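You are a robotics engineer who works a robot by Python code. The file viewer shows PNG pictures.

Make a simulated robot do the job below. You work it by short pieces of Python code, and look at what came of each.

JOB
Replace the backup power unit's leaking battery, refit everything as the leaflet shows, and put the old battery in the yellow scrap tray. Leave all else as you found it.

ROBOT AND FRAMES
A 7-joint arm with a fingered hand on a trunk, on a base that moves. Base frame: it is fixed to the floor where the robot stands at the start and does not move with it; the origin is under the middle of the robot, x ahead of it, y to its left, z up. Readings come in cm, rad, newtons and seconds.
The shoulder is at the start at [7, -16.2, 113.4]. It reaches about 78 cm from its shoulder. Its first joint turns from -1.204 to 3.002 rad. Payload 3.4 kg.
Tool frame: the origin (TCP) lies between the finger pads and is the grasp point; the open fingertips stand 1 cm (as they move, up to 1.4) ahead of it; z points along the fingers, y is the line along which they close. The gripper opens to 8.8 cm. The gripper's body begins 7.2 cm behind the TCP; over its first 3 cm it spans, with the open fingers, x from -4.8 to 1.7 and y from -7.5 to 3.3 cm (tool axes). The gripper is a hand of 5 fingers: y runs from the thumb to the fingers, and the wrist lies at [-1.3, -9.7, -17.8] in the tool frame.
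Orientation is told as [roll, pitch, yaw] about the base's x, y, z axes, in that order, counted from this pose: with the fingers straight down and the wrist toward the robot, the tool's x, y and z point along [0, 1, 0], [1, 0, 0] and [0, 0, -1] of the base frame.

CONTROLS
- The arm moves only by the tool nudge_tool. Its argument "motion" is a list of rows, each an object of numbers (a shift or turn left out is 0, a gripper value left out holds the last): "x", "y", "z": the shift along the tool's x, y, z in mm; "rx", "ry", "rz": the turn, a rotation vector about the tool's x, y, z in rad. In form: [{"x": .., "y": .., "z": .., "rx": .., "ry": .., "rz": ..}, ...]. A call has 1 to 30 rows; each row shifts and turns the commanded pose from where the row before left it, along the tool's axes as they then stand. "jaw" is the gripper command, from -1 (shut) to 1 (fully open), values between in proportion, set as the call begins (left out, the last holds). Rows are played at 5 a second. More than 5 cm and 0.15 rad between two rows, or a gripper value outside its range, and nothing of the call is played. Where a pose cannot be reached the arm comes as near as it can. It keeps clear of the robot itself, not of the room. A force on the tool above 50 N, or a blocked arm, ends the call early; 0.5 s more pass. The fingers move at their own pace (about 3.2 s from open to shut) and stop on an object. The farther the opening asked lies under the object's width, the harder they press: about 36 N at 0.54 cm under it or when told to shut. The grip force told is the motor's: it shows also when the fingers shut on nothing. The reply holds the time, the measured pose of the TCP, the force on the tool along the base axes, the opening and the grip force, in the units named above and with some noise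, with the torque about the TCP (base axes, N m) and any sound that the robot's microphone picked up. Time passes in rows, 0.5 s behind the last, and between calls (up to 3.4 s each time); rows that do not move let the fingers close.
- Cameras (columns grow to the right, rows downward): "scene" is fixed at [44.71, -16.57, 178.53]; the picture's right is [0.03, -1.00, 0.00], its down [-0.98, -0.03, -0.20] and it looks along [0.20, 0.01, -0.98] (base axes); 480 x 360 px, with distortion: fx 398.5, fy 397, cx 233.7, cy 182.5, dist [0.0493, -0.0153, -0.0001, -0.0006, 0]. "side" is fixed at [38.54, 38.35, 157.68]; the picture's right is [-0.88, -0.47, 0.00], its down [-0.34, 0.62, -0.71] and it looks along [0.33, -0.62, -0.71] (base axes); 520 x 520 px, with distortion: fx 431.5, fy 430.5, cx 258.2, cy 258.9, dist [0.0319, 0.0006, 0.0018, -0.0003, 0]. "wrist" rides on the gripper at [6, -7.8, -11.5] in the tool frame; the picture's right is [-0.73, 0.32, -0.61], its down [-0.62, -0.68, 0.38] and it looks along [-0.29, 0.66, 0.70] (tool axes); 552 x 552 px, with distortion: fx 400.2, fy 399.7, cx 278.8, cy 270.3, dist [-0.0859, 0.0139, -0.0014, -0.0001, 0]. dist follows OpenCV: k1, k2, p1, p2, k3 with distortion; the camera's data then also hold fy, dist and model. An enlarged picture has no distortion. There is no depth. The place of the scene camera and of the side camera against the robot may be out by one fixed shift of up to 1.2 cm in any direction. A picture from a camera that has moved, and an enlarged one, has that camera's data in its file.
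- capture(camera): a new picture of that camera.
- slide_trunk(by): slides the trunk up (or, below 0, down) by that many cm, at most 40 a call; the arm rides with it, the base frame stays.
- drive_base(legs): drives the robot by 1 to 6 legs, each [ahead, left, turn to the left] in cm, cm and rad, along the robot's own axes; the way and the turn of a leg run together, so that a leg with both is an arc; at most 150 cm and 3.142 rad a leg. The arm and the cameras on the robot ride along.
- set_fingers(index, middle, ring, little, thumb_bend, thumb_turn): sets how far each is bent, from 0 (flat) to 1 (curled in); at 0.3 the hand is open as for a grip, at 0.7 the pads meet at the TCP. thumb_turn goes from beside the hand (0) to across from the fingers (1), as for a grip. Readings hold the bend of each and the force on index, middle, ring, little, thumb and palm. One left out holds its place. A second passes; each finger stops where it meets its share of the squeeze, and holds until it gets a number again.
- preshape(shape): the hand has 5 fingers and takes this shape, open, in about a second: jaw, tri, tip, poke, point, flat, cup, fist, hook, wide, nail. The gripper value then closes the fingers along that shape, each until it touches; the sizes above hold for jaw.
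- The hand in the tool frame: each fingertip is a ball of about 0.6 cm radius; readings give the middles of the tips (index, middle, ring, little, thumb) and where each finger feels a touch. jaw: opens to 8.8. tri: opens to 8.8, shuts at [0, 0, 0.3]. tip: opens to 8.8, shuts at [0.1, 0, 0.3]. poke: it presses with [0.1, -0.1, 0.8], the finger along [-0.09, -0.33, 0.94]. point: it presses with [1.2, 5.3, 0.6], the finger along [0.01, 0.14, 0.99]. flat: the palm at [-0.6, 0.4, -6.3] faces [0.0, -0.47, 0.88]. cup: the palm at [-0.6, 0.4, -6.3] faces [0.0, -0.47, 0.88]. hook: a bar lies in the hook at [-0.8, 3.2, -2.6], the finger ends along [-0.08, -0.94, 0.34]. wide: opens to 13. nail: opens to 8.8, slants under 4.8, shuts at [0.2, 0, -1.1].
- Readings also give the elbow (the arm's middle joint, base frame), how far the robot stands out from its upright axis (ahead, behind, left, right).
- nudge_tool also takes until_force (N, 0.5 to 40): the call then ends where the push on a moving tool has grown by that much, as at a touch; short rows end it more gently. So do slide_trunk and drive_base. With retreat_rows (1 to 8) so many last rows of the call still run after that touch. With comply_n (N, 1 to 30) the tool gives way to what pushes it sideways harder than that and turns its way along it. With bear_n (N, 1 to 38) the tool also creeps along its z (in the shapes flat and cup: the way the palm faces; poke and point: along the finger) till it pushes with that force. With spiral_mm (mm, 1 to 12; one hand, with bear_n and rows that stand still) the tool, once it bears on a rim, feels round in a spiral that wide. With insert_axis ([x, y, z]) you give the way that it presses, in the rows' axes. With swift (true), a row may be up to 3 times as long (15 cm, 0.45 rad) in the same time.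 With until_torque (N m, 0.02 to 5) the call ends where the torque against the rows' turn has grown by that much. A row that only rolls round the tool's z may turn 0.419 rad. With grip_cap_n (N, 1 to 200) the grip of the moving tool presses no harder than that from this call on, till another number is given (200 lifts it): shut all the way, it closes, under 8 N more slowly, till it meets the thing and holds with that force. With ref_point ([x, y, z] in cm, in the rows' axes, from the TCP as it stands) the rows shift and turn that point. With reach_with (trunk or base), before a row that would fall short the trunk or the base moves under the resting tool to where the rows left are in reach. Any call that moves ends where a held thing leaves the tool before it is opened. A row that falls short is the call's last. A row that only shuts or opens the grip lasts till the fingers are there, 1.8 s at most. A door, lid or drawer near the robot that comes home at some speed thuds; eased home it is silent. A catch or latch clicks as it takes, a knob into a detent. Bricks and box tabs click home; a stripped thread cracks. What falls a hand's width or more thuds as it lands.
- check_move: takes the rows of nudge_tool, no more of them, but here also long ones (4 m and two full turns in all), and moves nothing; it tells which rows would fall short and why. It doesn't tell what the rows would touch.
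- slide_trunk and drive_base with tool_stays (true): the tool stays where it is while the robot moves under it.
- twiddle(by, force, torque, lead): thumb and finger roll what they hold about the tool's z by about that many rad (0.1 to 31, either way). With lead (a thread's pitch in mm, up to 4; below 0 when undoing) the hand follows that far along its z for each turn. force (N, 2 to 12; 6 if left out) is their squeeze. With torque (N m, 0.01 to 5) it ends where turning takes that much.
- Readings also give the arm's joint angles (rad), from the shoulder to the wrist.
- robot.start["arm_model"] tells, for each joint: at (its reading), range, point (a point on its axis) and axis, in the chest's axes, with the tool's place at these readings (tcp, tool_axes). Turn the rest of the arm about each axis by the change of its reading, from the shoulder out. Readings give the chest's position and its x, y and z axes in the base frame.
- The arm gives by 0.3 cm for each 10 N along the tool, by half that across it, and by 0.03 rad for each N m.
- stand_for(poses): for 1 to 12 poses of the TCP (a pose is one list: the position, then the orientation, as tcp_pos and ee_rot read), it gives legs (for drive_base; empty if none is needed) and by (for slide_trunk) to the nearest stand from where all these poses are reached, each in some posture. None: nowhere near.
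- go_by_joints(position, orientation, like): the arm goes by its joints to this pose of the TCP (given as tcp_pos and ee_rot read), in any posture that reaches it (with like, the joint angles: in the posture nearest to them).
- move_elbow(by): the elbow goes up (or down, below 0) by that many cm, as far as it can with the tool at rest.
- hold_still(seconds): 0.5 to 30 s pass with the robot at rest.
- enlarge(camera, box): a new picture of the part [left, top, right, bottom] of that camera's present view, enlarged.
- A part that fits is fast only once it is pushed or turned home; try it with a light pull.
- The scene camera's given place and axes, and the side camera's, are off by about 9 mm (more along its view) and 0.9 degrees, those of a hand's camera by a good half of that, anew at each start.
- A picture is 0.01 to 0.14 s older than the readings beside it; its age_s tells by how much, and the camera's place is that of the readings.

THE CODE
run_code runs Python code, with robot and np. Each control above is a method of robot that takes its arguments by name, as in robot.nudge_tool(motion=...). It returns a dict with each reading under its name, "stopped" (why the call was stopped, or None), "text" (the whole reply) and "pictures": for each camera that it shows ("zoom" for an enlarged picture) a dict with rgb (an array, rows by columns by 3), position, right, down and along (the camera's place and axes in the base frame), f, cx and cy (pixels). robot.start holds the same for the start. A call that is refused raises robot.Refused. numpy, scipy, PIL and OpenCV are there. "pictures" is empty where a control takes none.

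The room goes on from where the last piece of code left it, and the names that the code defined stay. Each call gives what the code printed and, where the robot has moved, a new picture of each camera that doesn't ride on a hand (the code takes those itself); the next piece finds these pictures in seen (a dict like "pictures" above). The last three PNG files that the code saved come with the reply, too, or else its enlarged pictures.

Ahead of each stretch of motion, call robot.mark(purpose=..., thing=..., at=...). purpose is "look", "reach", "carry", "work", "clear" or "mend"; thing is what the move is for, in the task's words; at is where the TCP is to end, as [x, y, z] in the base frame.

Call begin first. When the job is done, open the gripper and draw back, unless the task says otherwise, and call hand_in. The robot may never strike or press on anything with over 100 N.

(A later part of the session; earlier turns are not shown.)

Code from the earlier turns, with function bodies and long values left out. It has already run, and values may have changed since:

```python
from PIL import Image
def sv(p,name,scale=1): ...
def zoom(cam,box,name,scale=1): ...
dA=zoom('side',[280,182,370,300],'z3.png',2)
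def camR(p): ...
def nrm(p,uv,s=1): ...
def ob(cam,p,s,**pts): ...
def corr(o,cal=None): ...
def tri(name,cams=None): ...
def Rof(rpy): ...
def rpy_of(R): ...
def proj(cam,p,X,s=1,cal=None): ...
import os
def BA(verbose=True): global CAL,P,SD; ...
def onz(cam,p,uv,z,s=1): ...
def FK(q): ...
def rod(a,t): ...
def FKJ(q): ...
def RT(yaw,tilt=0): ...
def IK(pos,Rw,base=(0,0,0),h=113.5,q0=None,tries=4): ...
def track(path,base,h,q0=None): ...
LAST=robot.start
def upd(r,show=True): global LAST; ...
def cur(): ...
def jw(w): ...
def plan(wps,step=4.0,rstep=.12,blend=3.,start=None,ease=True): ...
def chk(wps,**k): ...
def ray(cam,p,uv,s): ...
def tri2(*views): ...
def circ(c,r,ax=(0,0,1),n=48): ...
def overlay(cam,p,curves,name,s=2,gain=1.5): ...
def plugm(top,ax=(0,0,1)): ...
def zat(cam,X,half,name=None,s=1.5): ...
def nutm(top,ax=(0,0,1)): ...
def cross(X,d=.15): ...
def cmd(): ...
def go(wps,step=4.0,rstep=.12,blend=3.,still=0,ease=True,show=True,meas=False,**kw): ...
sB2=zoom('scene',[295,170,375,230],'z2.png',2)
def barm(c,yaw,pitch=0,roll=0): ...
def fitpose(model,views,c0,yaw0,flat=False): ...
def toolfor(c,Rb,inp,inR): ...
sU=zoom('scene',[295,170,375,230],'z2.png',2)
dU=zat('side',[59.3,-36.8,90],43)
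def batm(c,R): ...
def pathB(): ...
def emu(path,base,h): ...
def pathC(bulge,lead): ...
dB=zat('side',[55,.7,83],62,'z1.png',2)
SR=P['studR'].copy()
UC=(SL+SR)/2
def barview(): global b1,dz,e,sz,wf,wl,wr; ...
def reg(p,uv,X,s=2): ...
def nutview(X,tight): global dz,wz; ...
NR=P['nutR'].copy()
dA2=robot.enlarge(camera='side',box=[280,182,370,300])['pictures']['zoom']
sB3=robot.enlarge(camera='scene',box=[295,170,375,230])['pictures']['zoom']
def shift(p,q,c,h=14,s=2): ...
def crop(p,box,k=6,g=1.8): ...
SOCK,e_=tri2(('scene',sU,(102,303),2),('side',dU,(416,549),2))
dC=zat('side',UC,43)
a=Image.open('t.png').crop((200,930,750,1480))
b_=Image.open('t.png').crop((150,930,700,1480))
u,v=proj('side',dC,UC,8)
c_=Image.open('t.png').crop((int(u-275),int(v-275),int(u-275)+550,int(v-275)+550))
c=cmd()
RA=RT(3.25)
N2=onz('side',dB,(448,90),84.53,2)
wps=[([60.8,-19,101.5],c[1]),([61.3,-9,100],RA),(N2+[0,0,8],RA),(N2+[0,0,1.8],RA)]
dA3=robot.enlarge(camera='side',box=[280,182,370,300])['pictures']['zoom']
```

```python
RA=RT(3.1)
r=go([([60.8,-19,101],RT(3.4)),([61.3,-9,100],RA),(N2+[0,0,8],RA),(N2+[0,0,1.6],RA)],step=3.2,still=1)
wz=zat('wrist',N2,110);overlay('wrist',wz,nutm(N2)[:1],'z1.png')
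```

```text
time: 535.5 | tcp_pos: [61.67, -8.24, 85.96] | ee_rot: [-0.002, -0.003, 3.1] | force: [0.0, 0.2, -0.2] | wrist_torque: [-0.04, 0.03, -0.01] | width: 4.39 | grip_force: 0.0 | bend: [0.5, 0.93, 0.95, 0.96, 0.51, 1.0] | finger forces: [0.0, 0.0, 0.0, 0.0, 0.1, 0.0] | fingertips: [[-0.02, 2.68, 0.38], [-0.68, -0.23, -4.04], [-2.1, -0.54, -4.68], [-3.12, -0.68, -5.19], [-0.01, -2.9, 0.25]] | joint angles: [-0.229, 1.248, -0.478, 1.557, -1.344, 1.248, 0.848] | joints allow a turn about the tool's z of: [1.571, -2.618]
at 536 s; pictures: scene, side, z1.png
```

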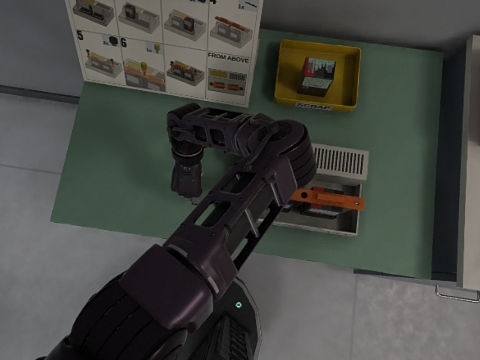

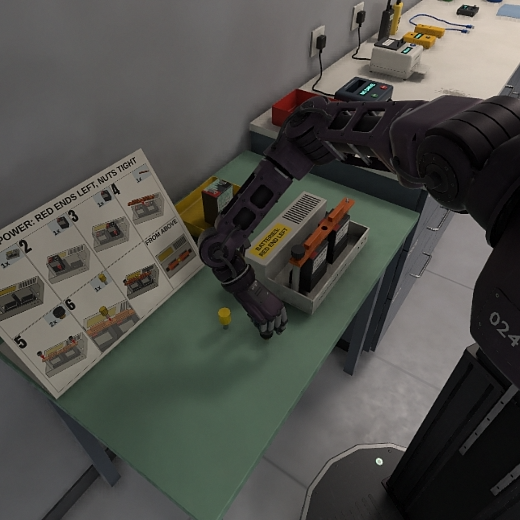

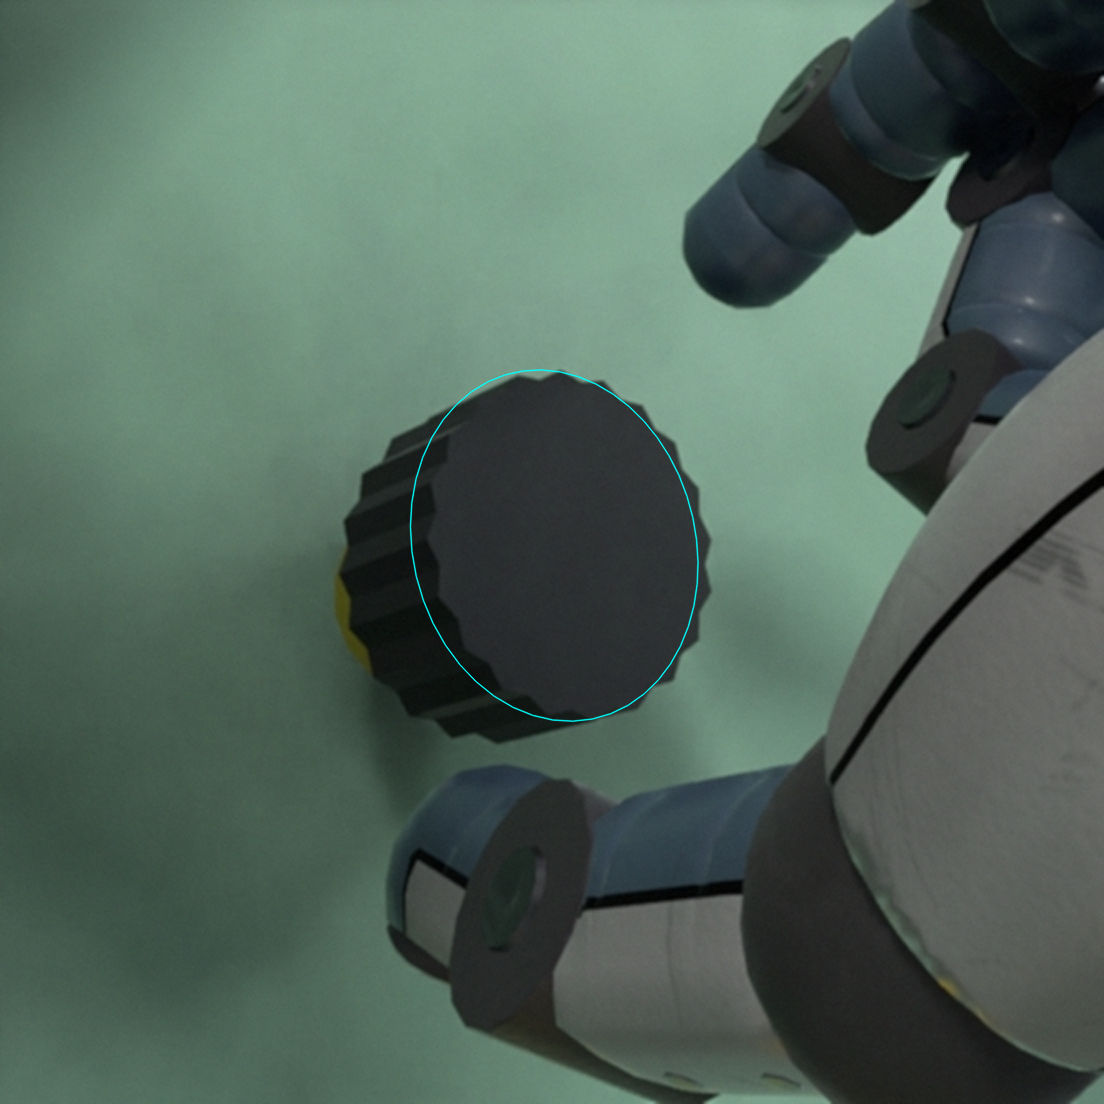

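```python
n2,e_=tri2(('wrist',wz,(567,545),2),('side',dB,(448,90),2));print(n2,e_)
c=cmd(); off=cur()[0]-c[0]
r=go([(np.r_[n2[:2],84.35]-off*.6,RA)],step=1.2,jaw=jw(3.6),still=1)
r=upd(robot.nudge_tool(motion=[{'x':0}],jaw=-1,grip_cap_n=10))
assert r['finger forces'][4]>5
NG2=cur(); print('nut in tool',NG2[1].T@(n2-NG2[0]))
RC=RT(3.6)
robot.mark(purpose='carry',thing='right nut',at=[SR[0],SR[1],96.6])
r=go([(n2+[0,0,10],RA),([61,-14,102],RT(3.2)),([58.8,-39,101.5],RC),([SR[0],SR[1],100],RC),([SR[0],SR[1],98.1],RC)],step=3.5,blend=2.5,still=2)
T,R=cur(); nt=T+R@np.array([0,.1,-.4]); print(nt,SR)
wz=zat('wrist',T-[0,0,1],100);overlay('wrist',wz,nutm(nt)[::2]+[circ(np.r_[SR[:2],94.1],.3)],'z1.png')
dz=zat('side',SR+[0,0,1],43);overlay('side',dz,nutm(nt)[2:]+[circ(np.r_[SR[:2],94.1],.3)],'z2.png',4,2);Image.open('z2.png').crop((650,650,1450,1450)).save('z2.png')
```

```text
[61.468 -8.105 84.565] [0.027 0.027]
time: 536.7 | tcp_pos: [61.4, -8.03, 84.46] | ee_rot: [-0.002, -0.003, 3.1] | force: [0.0, -0.4, -0.2] | wrist_torque: [0.01, 0.01, 0.02] | width: 3.66 | grip_force: 0.1 | bend: [0.53, 0.93, 0.95, 0.96, 0.54, 1.0] | finger forces: [0.0, 0.0, 0.0, 0.0, 0.0, 0.1] | fingertips: [[0.03, 2.38, 0.28], [-0.7, -0.29, -3.96], [-2.13, -0.6, -4.56], [-3.12, -0.68, -5.19], [-0.01, -2.54, 0.18]] | joint angles: [-0.159, 1.218, -0.567, 1.504, -1.351, 1.23, 0.826] | joints allow a turn about the tool's z of: [3.665, -2.618]
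time: 538.3 | tcp_pos: [61.4, -8.03, 84.46] | ee_rot: [-0.002, -0.003, 3.1] | force: [-0.6, -0.2, -0.6] | mean force: [0.05, -0.03, -0.26] | wrist_torque: [0.04, 0.01, -0.02] | width: 2.25 | grip_force: 10.1 | bend: [0.59, 0.97, 0.98, 0.99, 0.6, 1.0] | finger forces: [8.8, 0.0, 0.0, 0.0, 8.7, 0.0] | fingertips: [[0.02, 1.7, 0.27], [-0.66, -0.35, -4.44], [-2.12, -0.58, -5.05], [-2.99, -0.67, -5.63], [0.05, -1.85, 0.2]] | touch: [[-0.07, 1.4, 0.34], -, -, -, [0.12, -1.41, 0.25]] | joint angles: [-0.159, 1.218, -0.567, 1.504, -1.351, 1.229, 0.826] | joints allow a turn about the tool's z of: [3.665, -2.618]
nut in tool [ 0.072 -0.07  -0.105]
time: 542.8 | tcp_pos: [58.74, -43.03, 97.91] | ee_rot: [-0.005, -0.001, -2.683] | force: [-0.3, 0.1, 0.2] | mean force: [-0.16, -0.25, -0.57] | wrist_torque: [0.02, 0.02, 0.02] | width: 2.27 | grip_force: 9.8 | bend: [0.59, 1.0, 1.0, 1.0, 0.6, 1.0] | finger forces: [8.9, 0.0, 0.1, 0.1, 9.0, 0.0] | fingertips: [[0.18, 1.65, 0.26], [-0.67, -0.24, -4.85], [-2.14, -0.36, -5.47], [-3.06, -0.59, -5.87], [0.05, -1.85, 0.2]] | touch: [[0.12, 1.4, 0.29], -, -, -, [0.01, -1.38, 0.15]] | joint angles: [0.113, 1.859, -1.902, 1.494, -0.614, 0.723, -0.663] | joints allow a turn about the tool's z of: [1.047, -0.524]
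[ 58.652 -43.076  98.31 ] [ 58.55  -42.942  95.194]
at 543 s; pictures: scene, side, z1.png, z2.png
```

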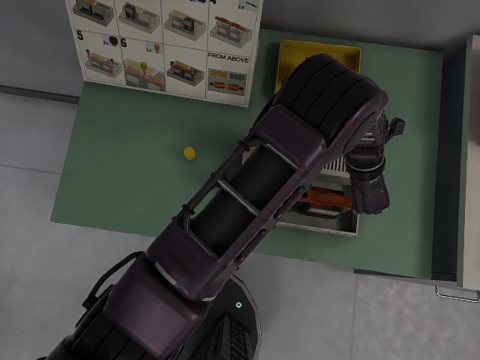

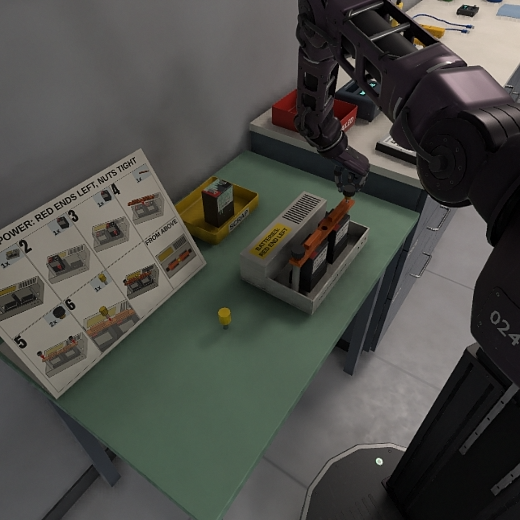

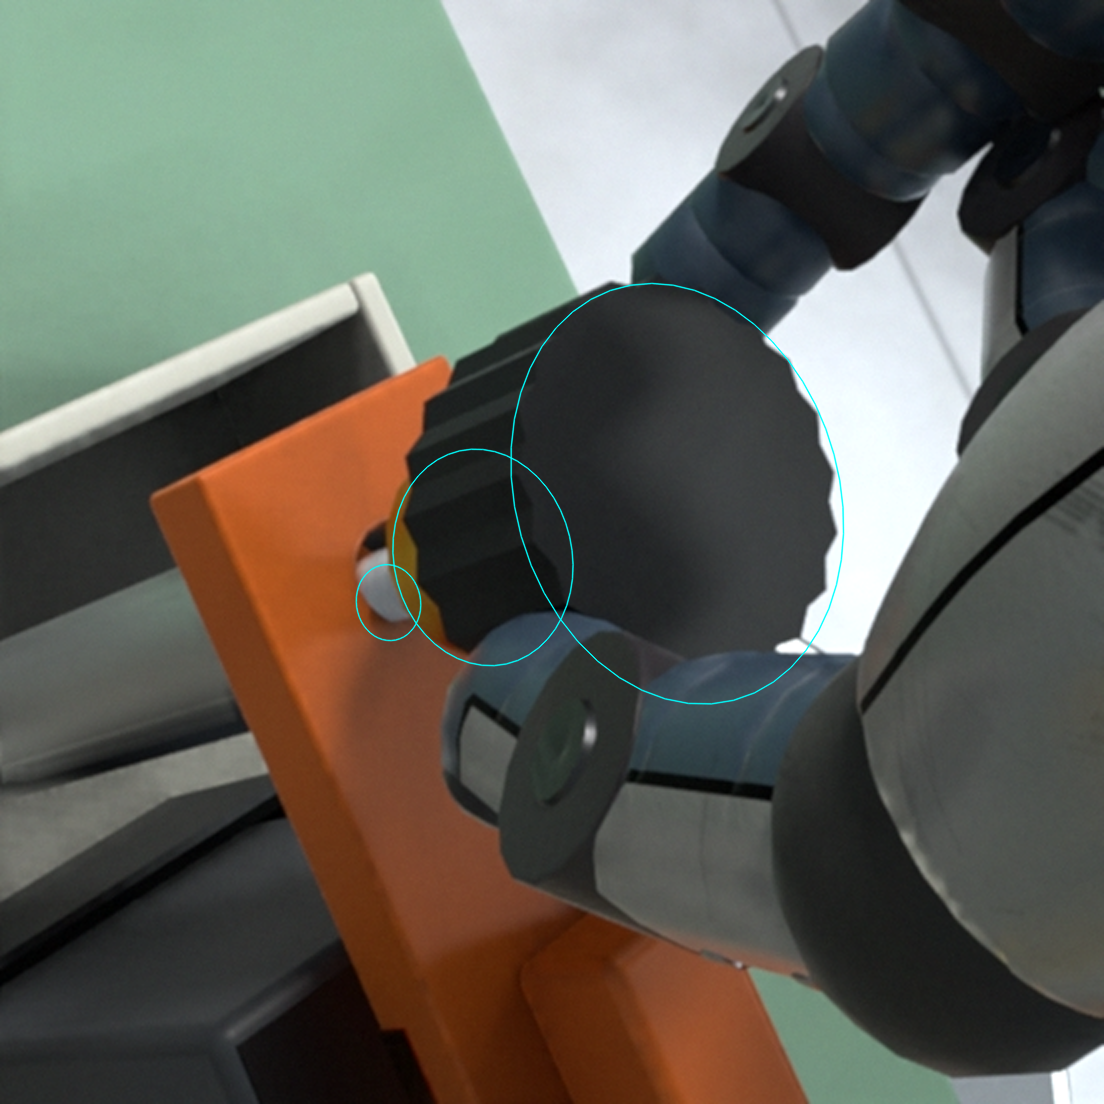

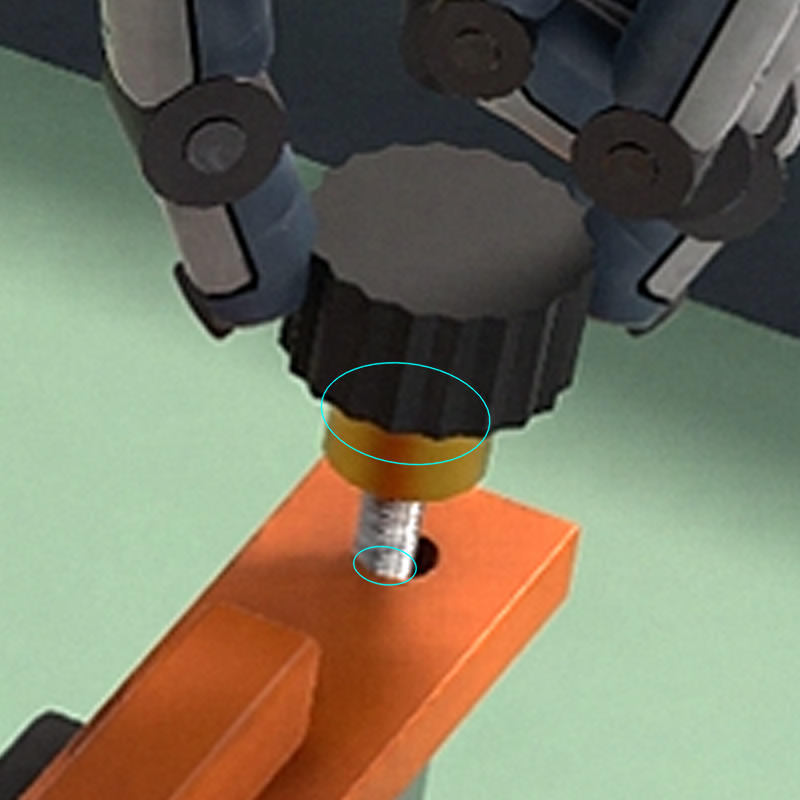

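```python
sb=np.r_[SR[:2],94.15]; print(proj('side',dz,sb,4)-650)
wq=reg(wz,(389,583),sb)
nb_,e_=tri2(('wrist',wq,(476,555),2),('side',dz,(650+406,650+450),4)); print(nb_,e_)
ntp,e_=tri2(('wrist',wq,(671,491),2),('side',dz,(650+450,650+231),4)); print(ntp,e_)
print(cur()[0],cmd()[0],SR)
```

```text
[385.202 561.102]
shift [ 0.053  0.129 -0.01 ]
[ 58.553 -42.937  95.484] [0.017 0.017]
[ 58.554 -42.945  98.027] [0.063 0.063]
[ 58.74 -43.03  97.91] [ 58.532 -42.974  98.114] [ 58.55  -42.942  95.194]
at 543 s; pictures: scene, side
```

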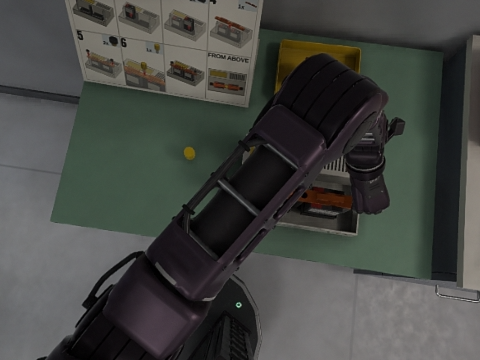

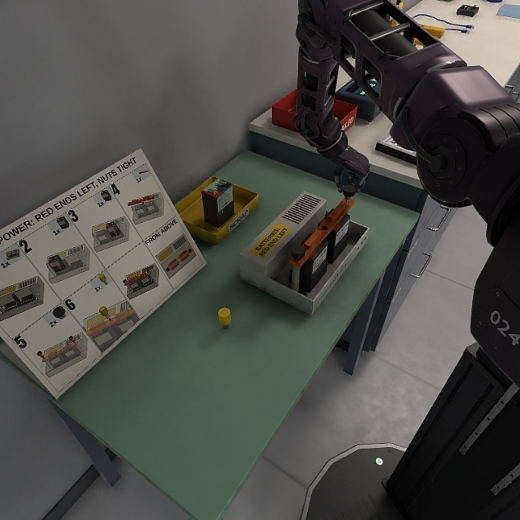

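```python
T0,Rr=cur(); nbin=Rr.T@(nb_-T0); c=cmd()
r=go([(c[0]+[.04,0,-.2],c[1]),(c[0]+[.06,0,-1.5],c[1])],step=.09,blend=.05,ease=False,until_force=3.5)
T,R=cur(); nb2=T+R@nbin; print(nb2, cmd()[0])
nutview(SR,NR)
```

```text
time: 546.7 | tcp_pos: [58.74, -42.83, 96.71] | ee_rot: [-0.005, -0.002, -2.683] | force: [1.1, 1.7, 0.2] | wrist_torque: [0.01, 0.02, 0.01] | width: 2.21 | grip_force: 9.5 | bend: [0.59, 1.0, 1.0, 1.0, 0.6, 1.0] | finger forces: [8.0, 0.0, 0.1, 0.0, 9.8, 0.1] | fingertips: [[-0.04, 1.69, 0.34], [-0.67, -0.24, -4.85], [-2.14, -0.36, -5.47], [-3.06, -0.59, -5.87], [0.04, -1.81, 0.31]] | touch: [[0.05, 1.42, 0.33], -, -, -, [0.28, -1.41, 0.31]] | joint angles: [0.115, 1.829, -1.909, 1.471, -0.604, 0.714, -0.661] | joints allow a turn about the tool's z of: [0.873, -0.524] | stopped in row 17: the force on the tool changed by as much as was asked; the commanded pose now lies on the row's line, as far along as the tool got
[ 58.551 -42.738  94.284] [ 58.627 -42.988  96.832]
at 547 s; pictures: scene, side, z1.png, z2.png
```

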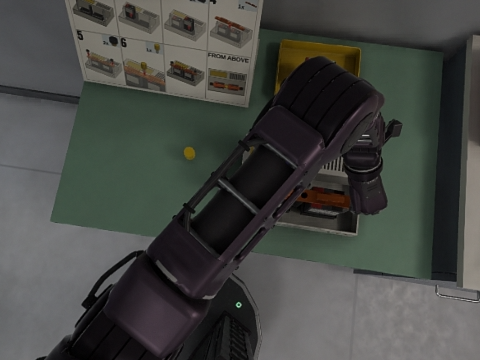

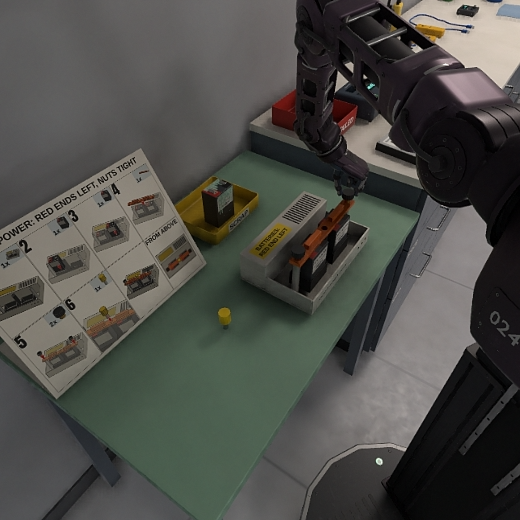

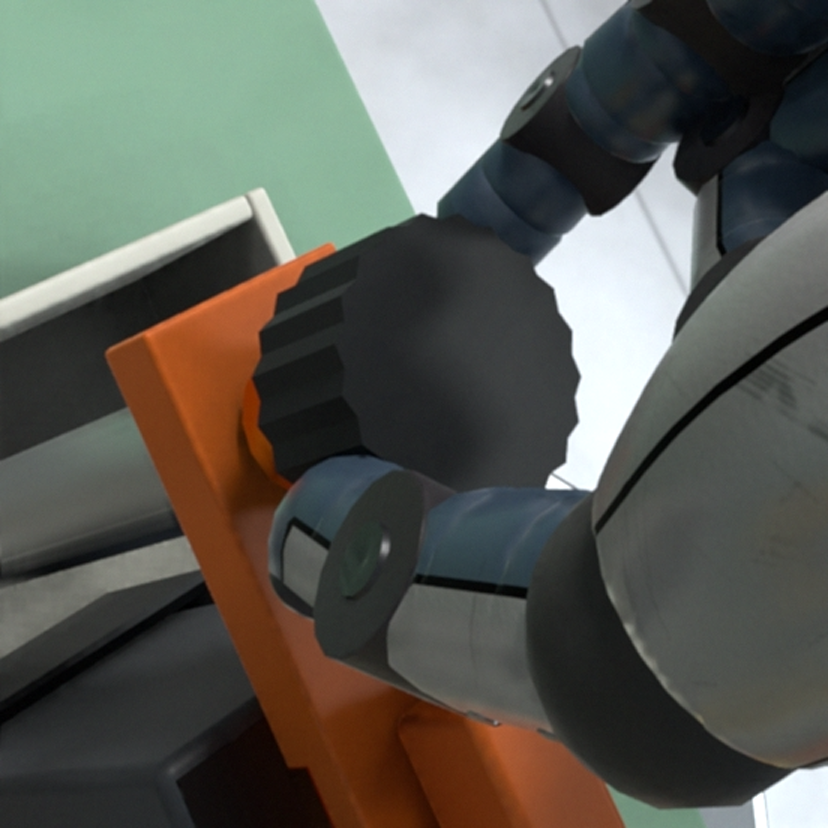

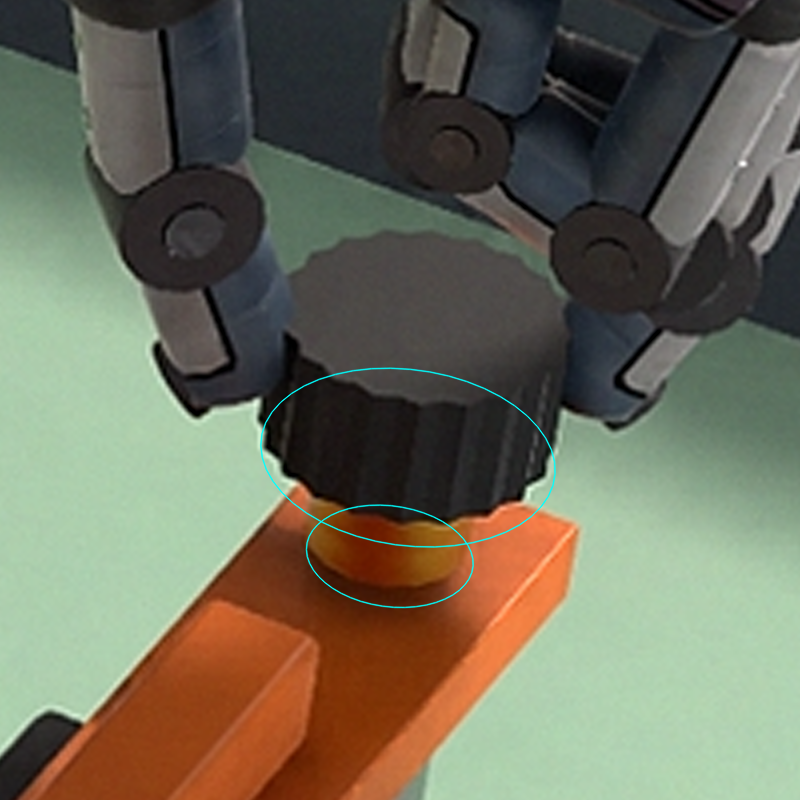

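```python
robot.mark(purpose='work',thing='right nut',at=[SR[0],SR[1],96.4])
r=upd(robot.twiddle(by=16.5,force=8,lead=1.0)); totR=r['fingers rolled']
c=cmd(); print(c[0],rpy_of(c[1]))
nutview(SR,NR)
```

```text
time: 609.6 | tcp_pos: [58.46, -42.87, 96.56] | ee_rot: [-0.005, -0.009, 3.085] | force: [-0.2, -1.2, -0.6] | mean force: [-0.11, -0.21, 0.3] | wrist_torque: [0.0, 0.0, 0.01] | width: 3.25 | grip_force: 0.0 | bend: [0.56, 0.94, 0.97, 0.98, 0.54, 1.0] | finger forces: [0.0, 0.0, 0.1, 0.0, 0.1, 0.1] | fingertips: [[-0.02, 2.09, 0.31], [-0.7, -0.42, -4.16], [-2.08, -0.6, -4.87], [-3.11, -0.6, -5.45], [-0.2, -2.29, 0.23]] | joint angles: [0.133, 1.709, -2.079, 1.19, -0.054, 1.04, -0.696] | fingers rolled: 14.765 | strokes: 22
[ 58.512 -42.879  96.574] [ 0.    -0.006  3.085]
at 610 s; pictures: scene, side, z1.png, z2.png
```

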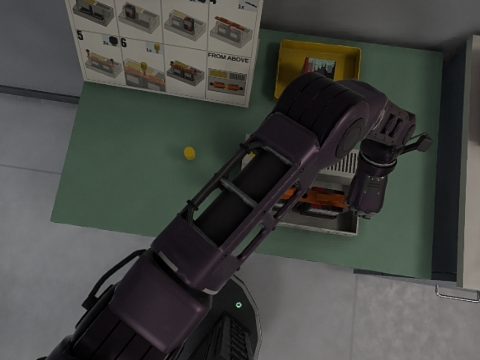

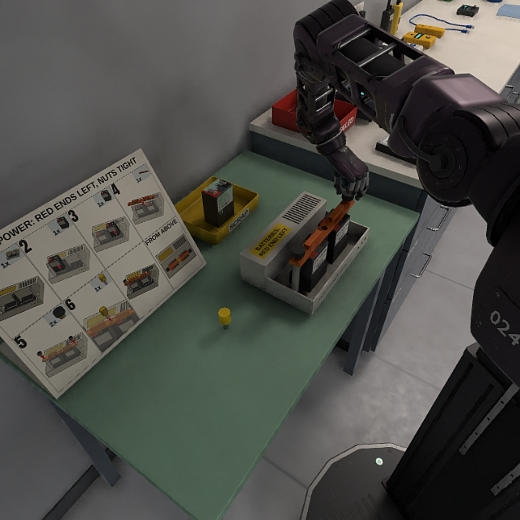

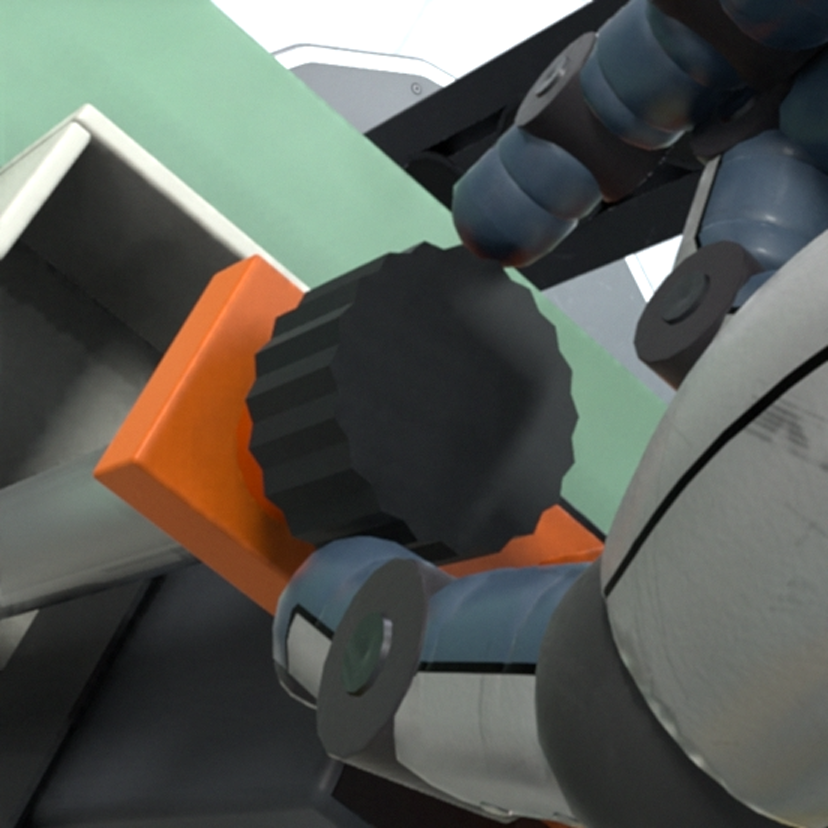

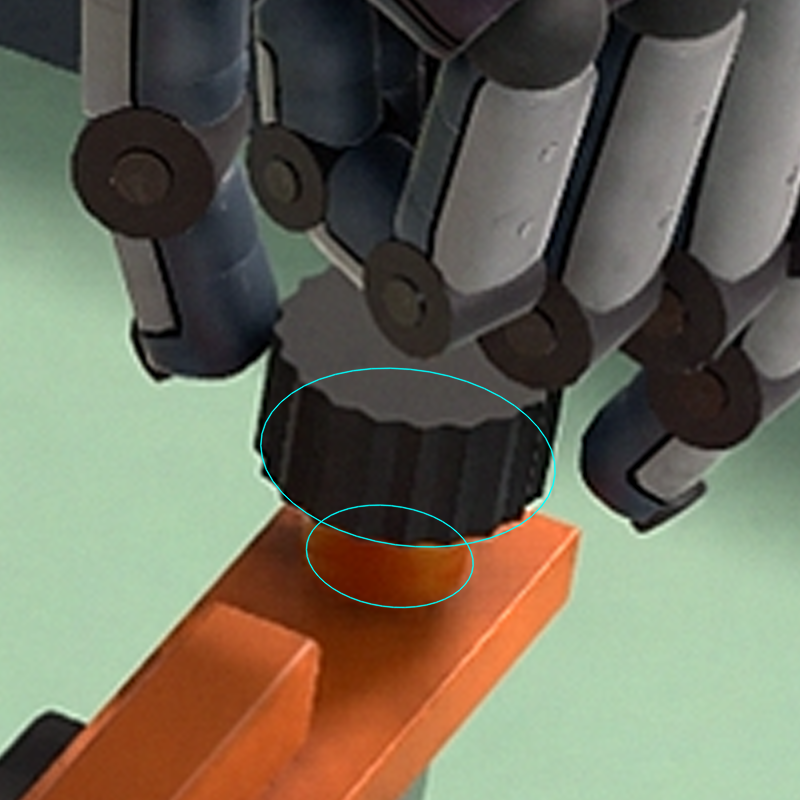

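```python
def stroke(X,y0,y1,tq=.28):
    c=cmd(); yc=rpy_of(c[1])[2]%(2*np.pi)
    go([(X,RT((yc+y0)/2)),(X,RT(y0))],rstep=.145,blend=.01,jaw=jw(3.5),show=False)
    r=upd(robot.nudge_tool(motion=[{'x':0}],jaw=-1,grip_cap_n=13))
    if r['finger forces'][4]<6: return r
    ya=r['ee_rot'][2]%(2*np.pi); n=int(round((y0-y1)/.11))
    r=upd(robot.nudge_tool(motion=[{'rz':(y0-y1)/n}]*n,until_torque=tq))
    global totR; totR+=ya-r['ee_rot'][2]%(2*np.pi); print('total',totR)
    return r
XR=np.array([58.56,-42.92,96.42])
for i in range(3):
    r=stroke(XR,4.65,3.0)
    if r['stopped'] or abs(r['wrist_torque'][2])>.2 or r['finger forces'][4]<6: break
nutview(SR,NR)
```

```text
time: 613.9 | tcp_pos: [58.66, -42.91, 96.44] | ee_rot: [-0.001, 0.003, -1.637] | force: [-0.1, 0.0, -0.3] | mean force: [-0.13, 0.07, 0.08] | wrist_torque: [0.02, -0.04, -0.01] | width: 2.29 | grip_force: 8.1 | bend: [0.6, 0.96, 0.98, 0.99, 0.59, 1.0] | finger forces: [6.7, 0.1, 0.1, 0.1, 6.7, 0.0] | fingertips: [[0.0, 1.56, 0.38], [-0.69, -0.25, -4.41], [-2.12, -0.63, -5.03], [-3.04, -0.63, -5.5], [0.01, -1.93, 0.17]] | touch: [[0.12, 1.28, 0.35], -, -, -, [0.14, -1.52, 0.2]] | joint angles: [-0.061, 1.868, -1.855, 1.892, -2.649, 0.429, 0.503] | joints allow a turn about the tool's z of: [0.175, -0.175]
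time: 617.3 | tcp_pos: [58.72, -42.86, 96.3] | ee_rot: [-0.005, 0.002, 3.006] | force: [-0.1, 0.8, 2.0] | wrist_torque: [0.02, 0.03, 0.21] | width: 2.07 | grip_force: 13.1 | bend: [0.6, 1.0, 1.0, 1.0, 0.6, 1.0] | finger forces: [12.5, 0.1, 0.0, 0.0, 11.8, 0.1] | fingertips: [[0.0, 1.56, 0.38], [-0.71, -0.2, -4.9], [-2.08, -0.41, -5.56], [-3.14, -0.42, -5.9], [-0.03, -1.74, 0.12]] | touch: [[0.05, 1.29, 0.3], -, -, -, [0.0, -1.41, 0.21]] | joint angles: [0.007, 1.676, -2.021, 1.147, 0.075, 1.084, -0.714] | joints allow a turn about the tool's z of: [0.349, -1.222]
total 16.405185307179586
at 617 s; pictures: scene, side, z1.png, z2.png
```

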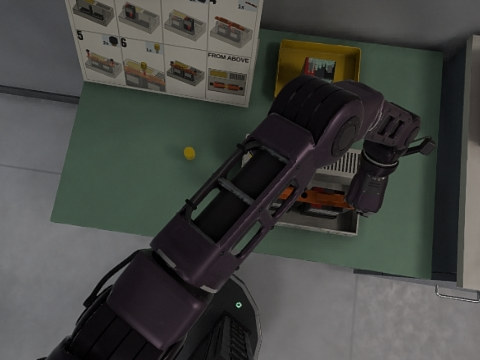

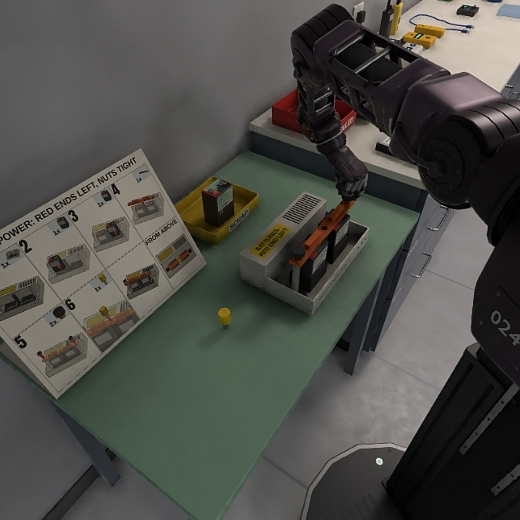

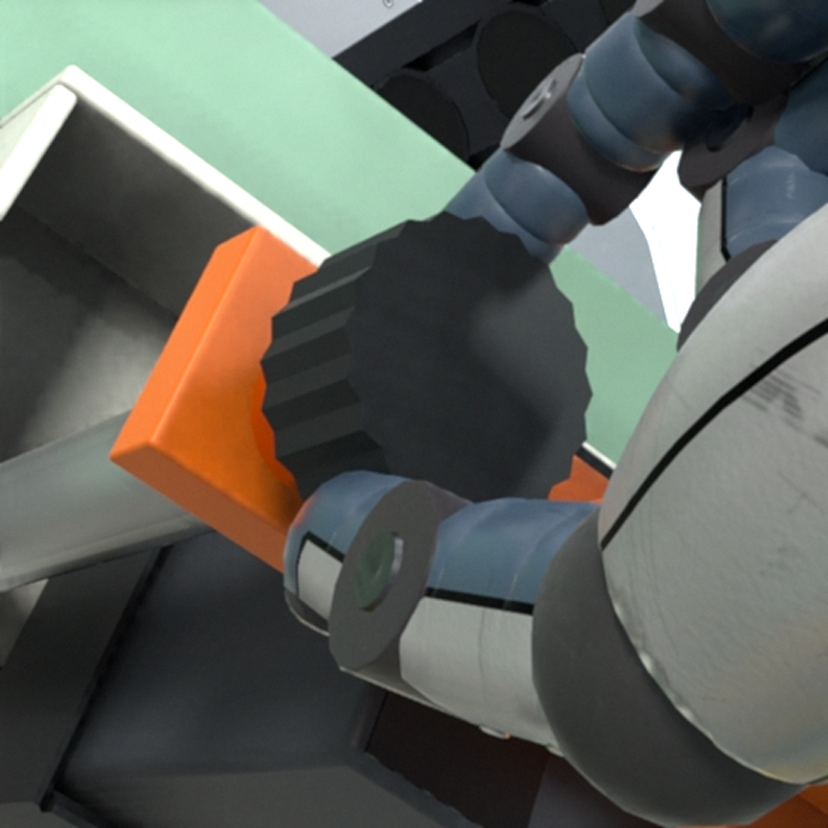

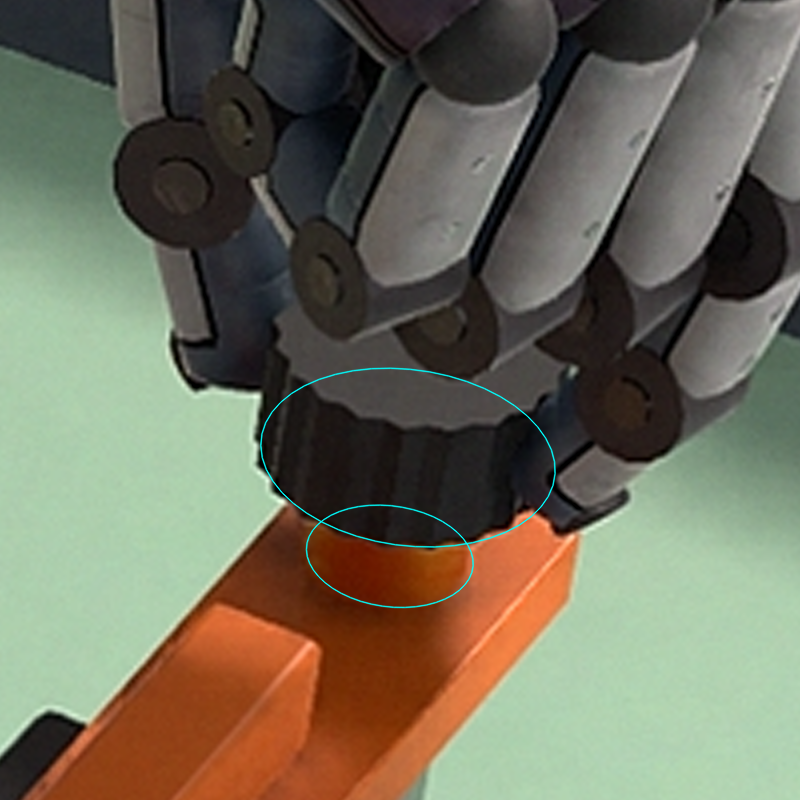

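```python
r=upd(robot.nudge_tool(motion=[{'x':0}],jaw=jw(3.5)),False)
go([(XR,RT(4.2))],rstep=.145,show=False)
r=upd(robot.nudge_tool(motion=[{'x':0}],jaw=-1,grip_cap_n=16))
ya=r['ee_rot'][2]%(2*np.pi)
r=upd(robot.nudge_tool(motion=[{'rz':.07}]*17,until_torque=.33)); totR+=ya-r['ee_rot'][2]%(2*np.pi); print(totR)
nutview(SR,NR)
dA3=robot.enlarge(camera='side',box=[280,182,370,300])['pictures']['zoom']
Image.fromarray(np.hstack([crop(dA,(310,25,410,125)),crop(dA3,(310,25,410,125))])).save('z3.png')
```

```text
time: 622.9 | tcp_pos: [58.75, -43.28, 96.43] | ee_rot: [-0.004, -0.002, -2.08] | force: [1.7, -2.0, 1.3] | mean force: [-0.12, 0.02, 0.26] | wrist_torque: [-0.01, -0.05, 0.16] | width: 1.96 | grip_force: 11.2 | bend: [0.63, 0.98, 0.99, 1.0, 0.6, 1.0] | finger forces: [14.9, 0.0, 0.0, 0.0, 13.8, 0.0] | fingertips: [[0.04, 1.42, 0.23], [-0.67, -0.3, -4.71], [-2.18, -0.51, -5.14], [-3.02, -0.57, -5.75], [-0.43, -1.99, 0.24]] | touch: [[-0.02, 1.14, 0.22], -, -, -, [-0.31, -1.76, 0.19]] | joint angles: [-0.497, 1.857, -1.491, 1.74, -1.351, 0.232, -0.307] | joints allow a turn about the tool's z of: [0.0, 0.0]
time: 627.6 | tcp_pos: [58.48, -42.86, 96.37] | ee_rot: [0.002, -0.002, 3.02] | force: [-1.6, 0.9, -0.4] | wrist_torque: [-0.01, 0.04, 0.38] | width: 1.92 | grip_force: 15.6 | bend: [0.62, 1.0, 1.0, 1.0, 0.6, 1.0] | finger forces: [18.8, 0.1, 0.0, 0.1, 16.7, 0.0] | fingertips: [[0.18, 1.48, 0.31], [-0.69, -0.19, -4.93], [-2.03, -0.3, -5.53], [-3.09, -0.49, -5.79], [-0.36, -1.92, 0.16]] | touch: [[0.09, 1.22, 0.34], -, -, -, [-0.16, -1.49, 0.19]] | joint angles: [-0.03, 1.676, -1.984, 1.154, 0.063, 1.075, -0.712] | joints allow a turn about the tool's z of: [0.349, -1.047]
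17.58837061435917
at 628 s; pictures: scene, side, z1.png, z2.png, z3.png
```

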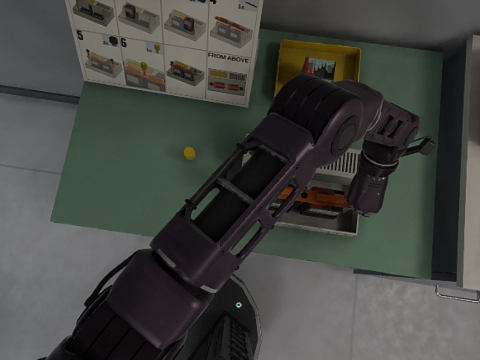

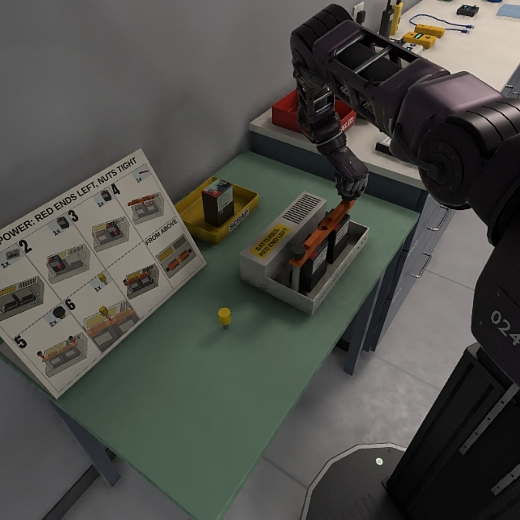

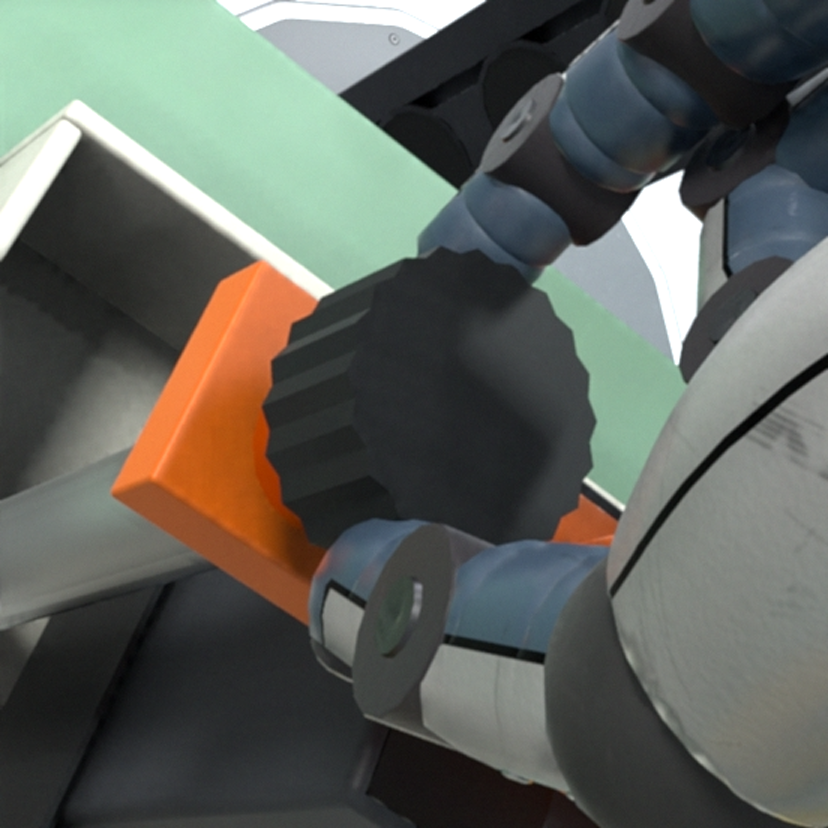

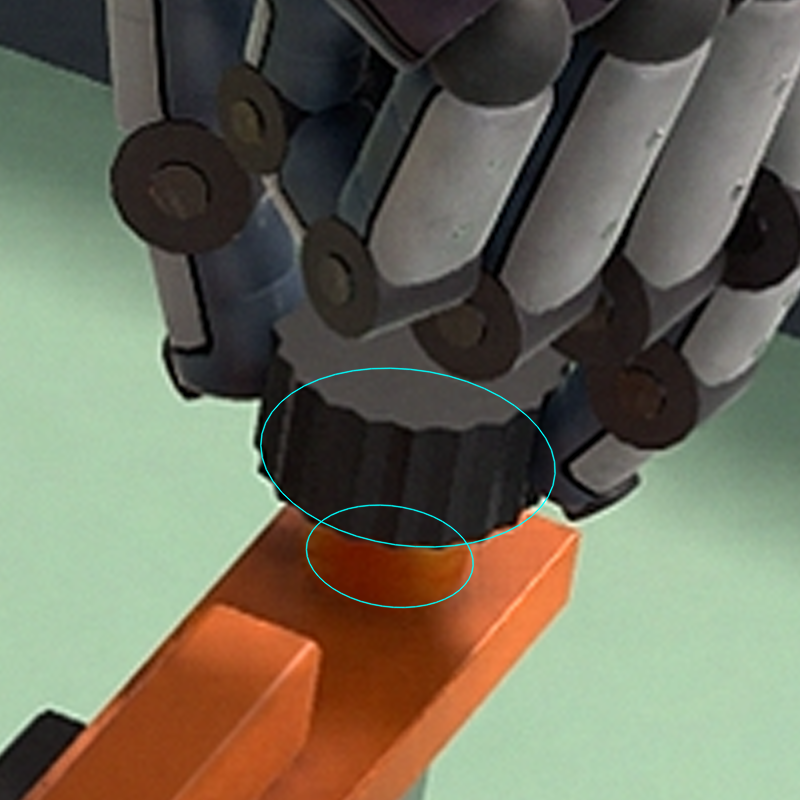

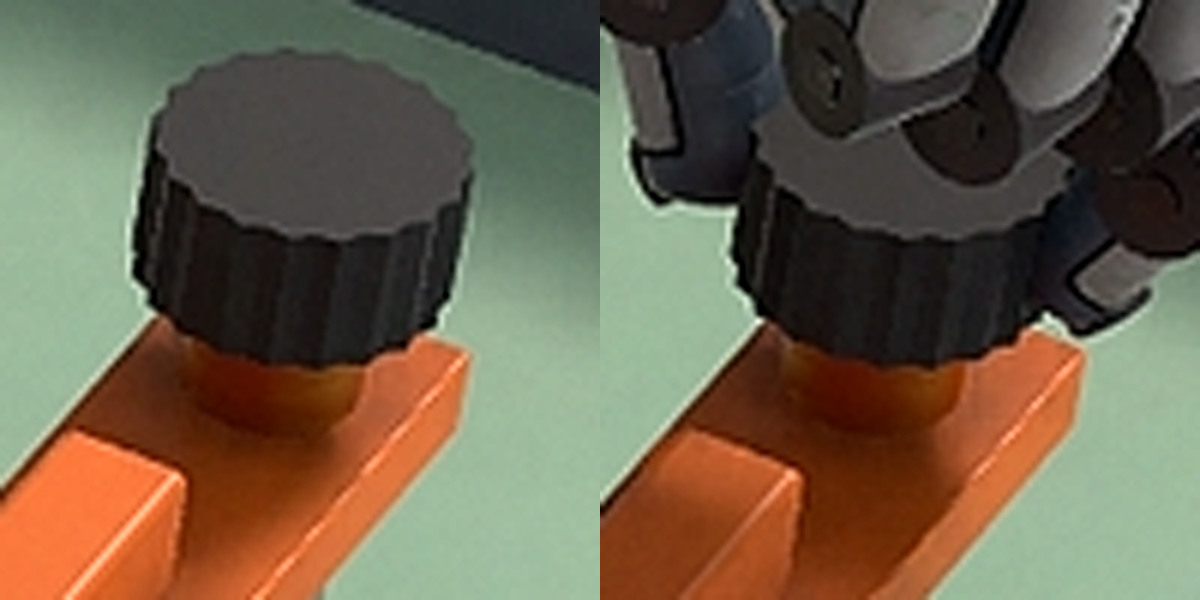

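```python
robot.mark(purpose='clear',thing='right nut',at=[58.5,-42.9,101])
r=upd(robot.nudge_tool(motion=[{'x':0}],jaw=jw(4.4)))
PT=P['plugT'].copy(); RD=RT(2.55); c=cmd()
wps=[(c[0]+[0,0,5.5],c[1]),([68,-13,100.5],RD),(PT+[0,0,9],RD)]
print(emu(wps+[(PT-[0,0,.8],RD),(PT+[0,0,14],RD),([61,-29,103],RT(3.4)),([59.8,-31.8,96],RT(3.4))],LAST['robot x, y, heading'],LAST['chest position'][2]))
robot.mark(purpose='reach',thing='yellow plug',at=[PT[0],PT[1],86.4])
r=go(wps,step=4,jaw=1)
upd(robot.preshape(shape='tri'),False)
r=go([(PT+[0,0,1.6],RD)],step=1.6,jaw=jw(4.4),still=1)
wz=zat('wrist',PT,110);overlay('wrist',wz,plugm(PT)[:1],'z1.png')
dA3=robot.enlarge(camera='side',box=[280,182,370,300])['pictures']['zoom'];overlay('side',dA3,[],'z2.png')
```

```text
time: 629.1 | tcp_pos: [58.53, -42.9, 96.4] | ee_rot: [0.005, -0.003, 3.011] | force: [0.6, 0.4, 0.1] | mean force: [-0.55, 0.15, -0.03] | wrist_torque: [0.03, -0.01, -0.01] | width: 4.46 | grip_force: 0.1 | bend: [0.49, 0.93, 0.95, 0.98, 0.5, 1.0] | finger forces: [0.0, 0.0, 0.1, 0.0, 0.1, 0.0] | fingertips: [[-0.01, 2.87, 0.41], [-0.71, -0.31, -3.95], [-2.1, -0.59, -4.69], [-3.18, -0.72, -5.39], [-0.03, -2.87, 0.25]] | joint angles: [-0.031, 1.676, -1.99, 1.152, 0.073, 1.079, -0.712] | joints allow a turn about the tool's z of: [0.349, -1.047]
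every row is in reach
time: 632.5 | tcp_pos: [70.13, -5.93, 96.04] | ee_rot: [0.0, 0.0, 2.551] | force: [0.1, 0.3, -0.7] | wrist_torque: [0.02, -0.02, -0.03] | width: 8.2 | grip_force: 0.0 | bend: [0.3, 0.93, 0.95, 0.96, 0.34, 0.98] | finger forces: [0.0, 0.0, 0.0, 0.0, 0.0, 0.0] | fingertips: [[0.02, 4.92, 0.2], [-0.71, -0.31, -3.95], [-2.13, -0.52, -4.54], [-2.97, -0.7, -5.23], [0.03, -4.98, 0.05]] | joint angles: [-0.396, 1.581, -0.326, 1.494, -0.752, 1.087, 1.002] | joints allow a turn about the tool's z of: [1.222, -0.175]
time: 635.2 | tcp_pos: [70.02, -6.09, 88.76] | ee_rot: [-0.001, -0.001, 2.553] | force: [-0.9, 0.8, 1.2] | wrist_torque: [0.0, -0.01, -0.02] | width: 4.38 | grip_force: 0.1 | bend: [0.5, 0.5, 0.95, 0.96, 0.5, 1.0] | finger forces: [0.0, 0.1, 0.0, 0.0, 0.0, 0.0] | fingertips: [[0.76, 2.76, 0.44], [-0.72, 2.88, 0.33], [-2.09, -0.6, -4.67], [-3.11, -0.64, -5.18], [-0.06, -2.83, 0.22]] | joint angles: [-0.145, 1.257, -0.391, 1.279, -1.082, 1.227, 1.03] | joints allow a turn about the tool's z of: [1.222, -3.316]
at 635 s; pictures: scene, side, z1.png, z2.png
```

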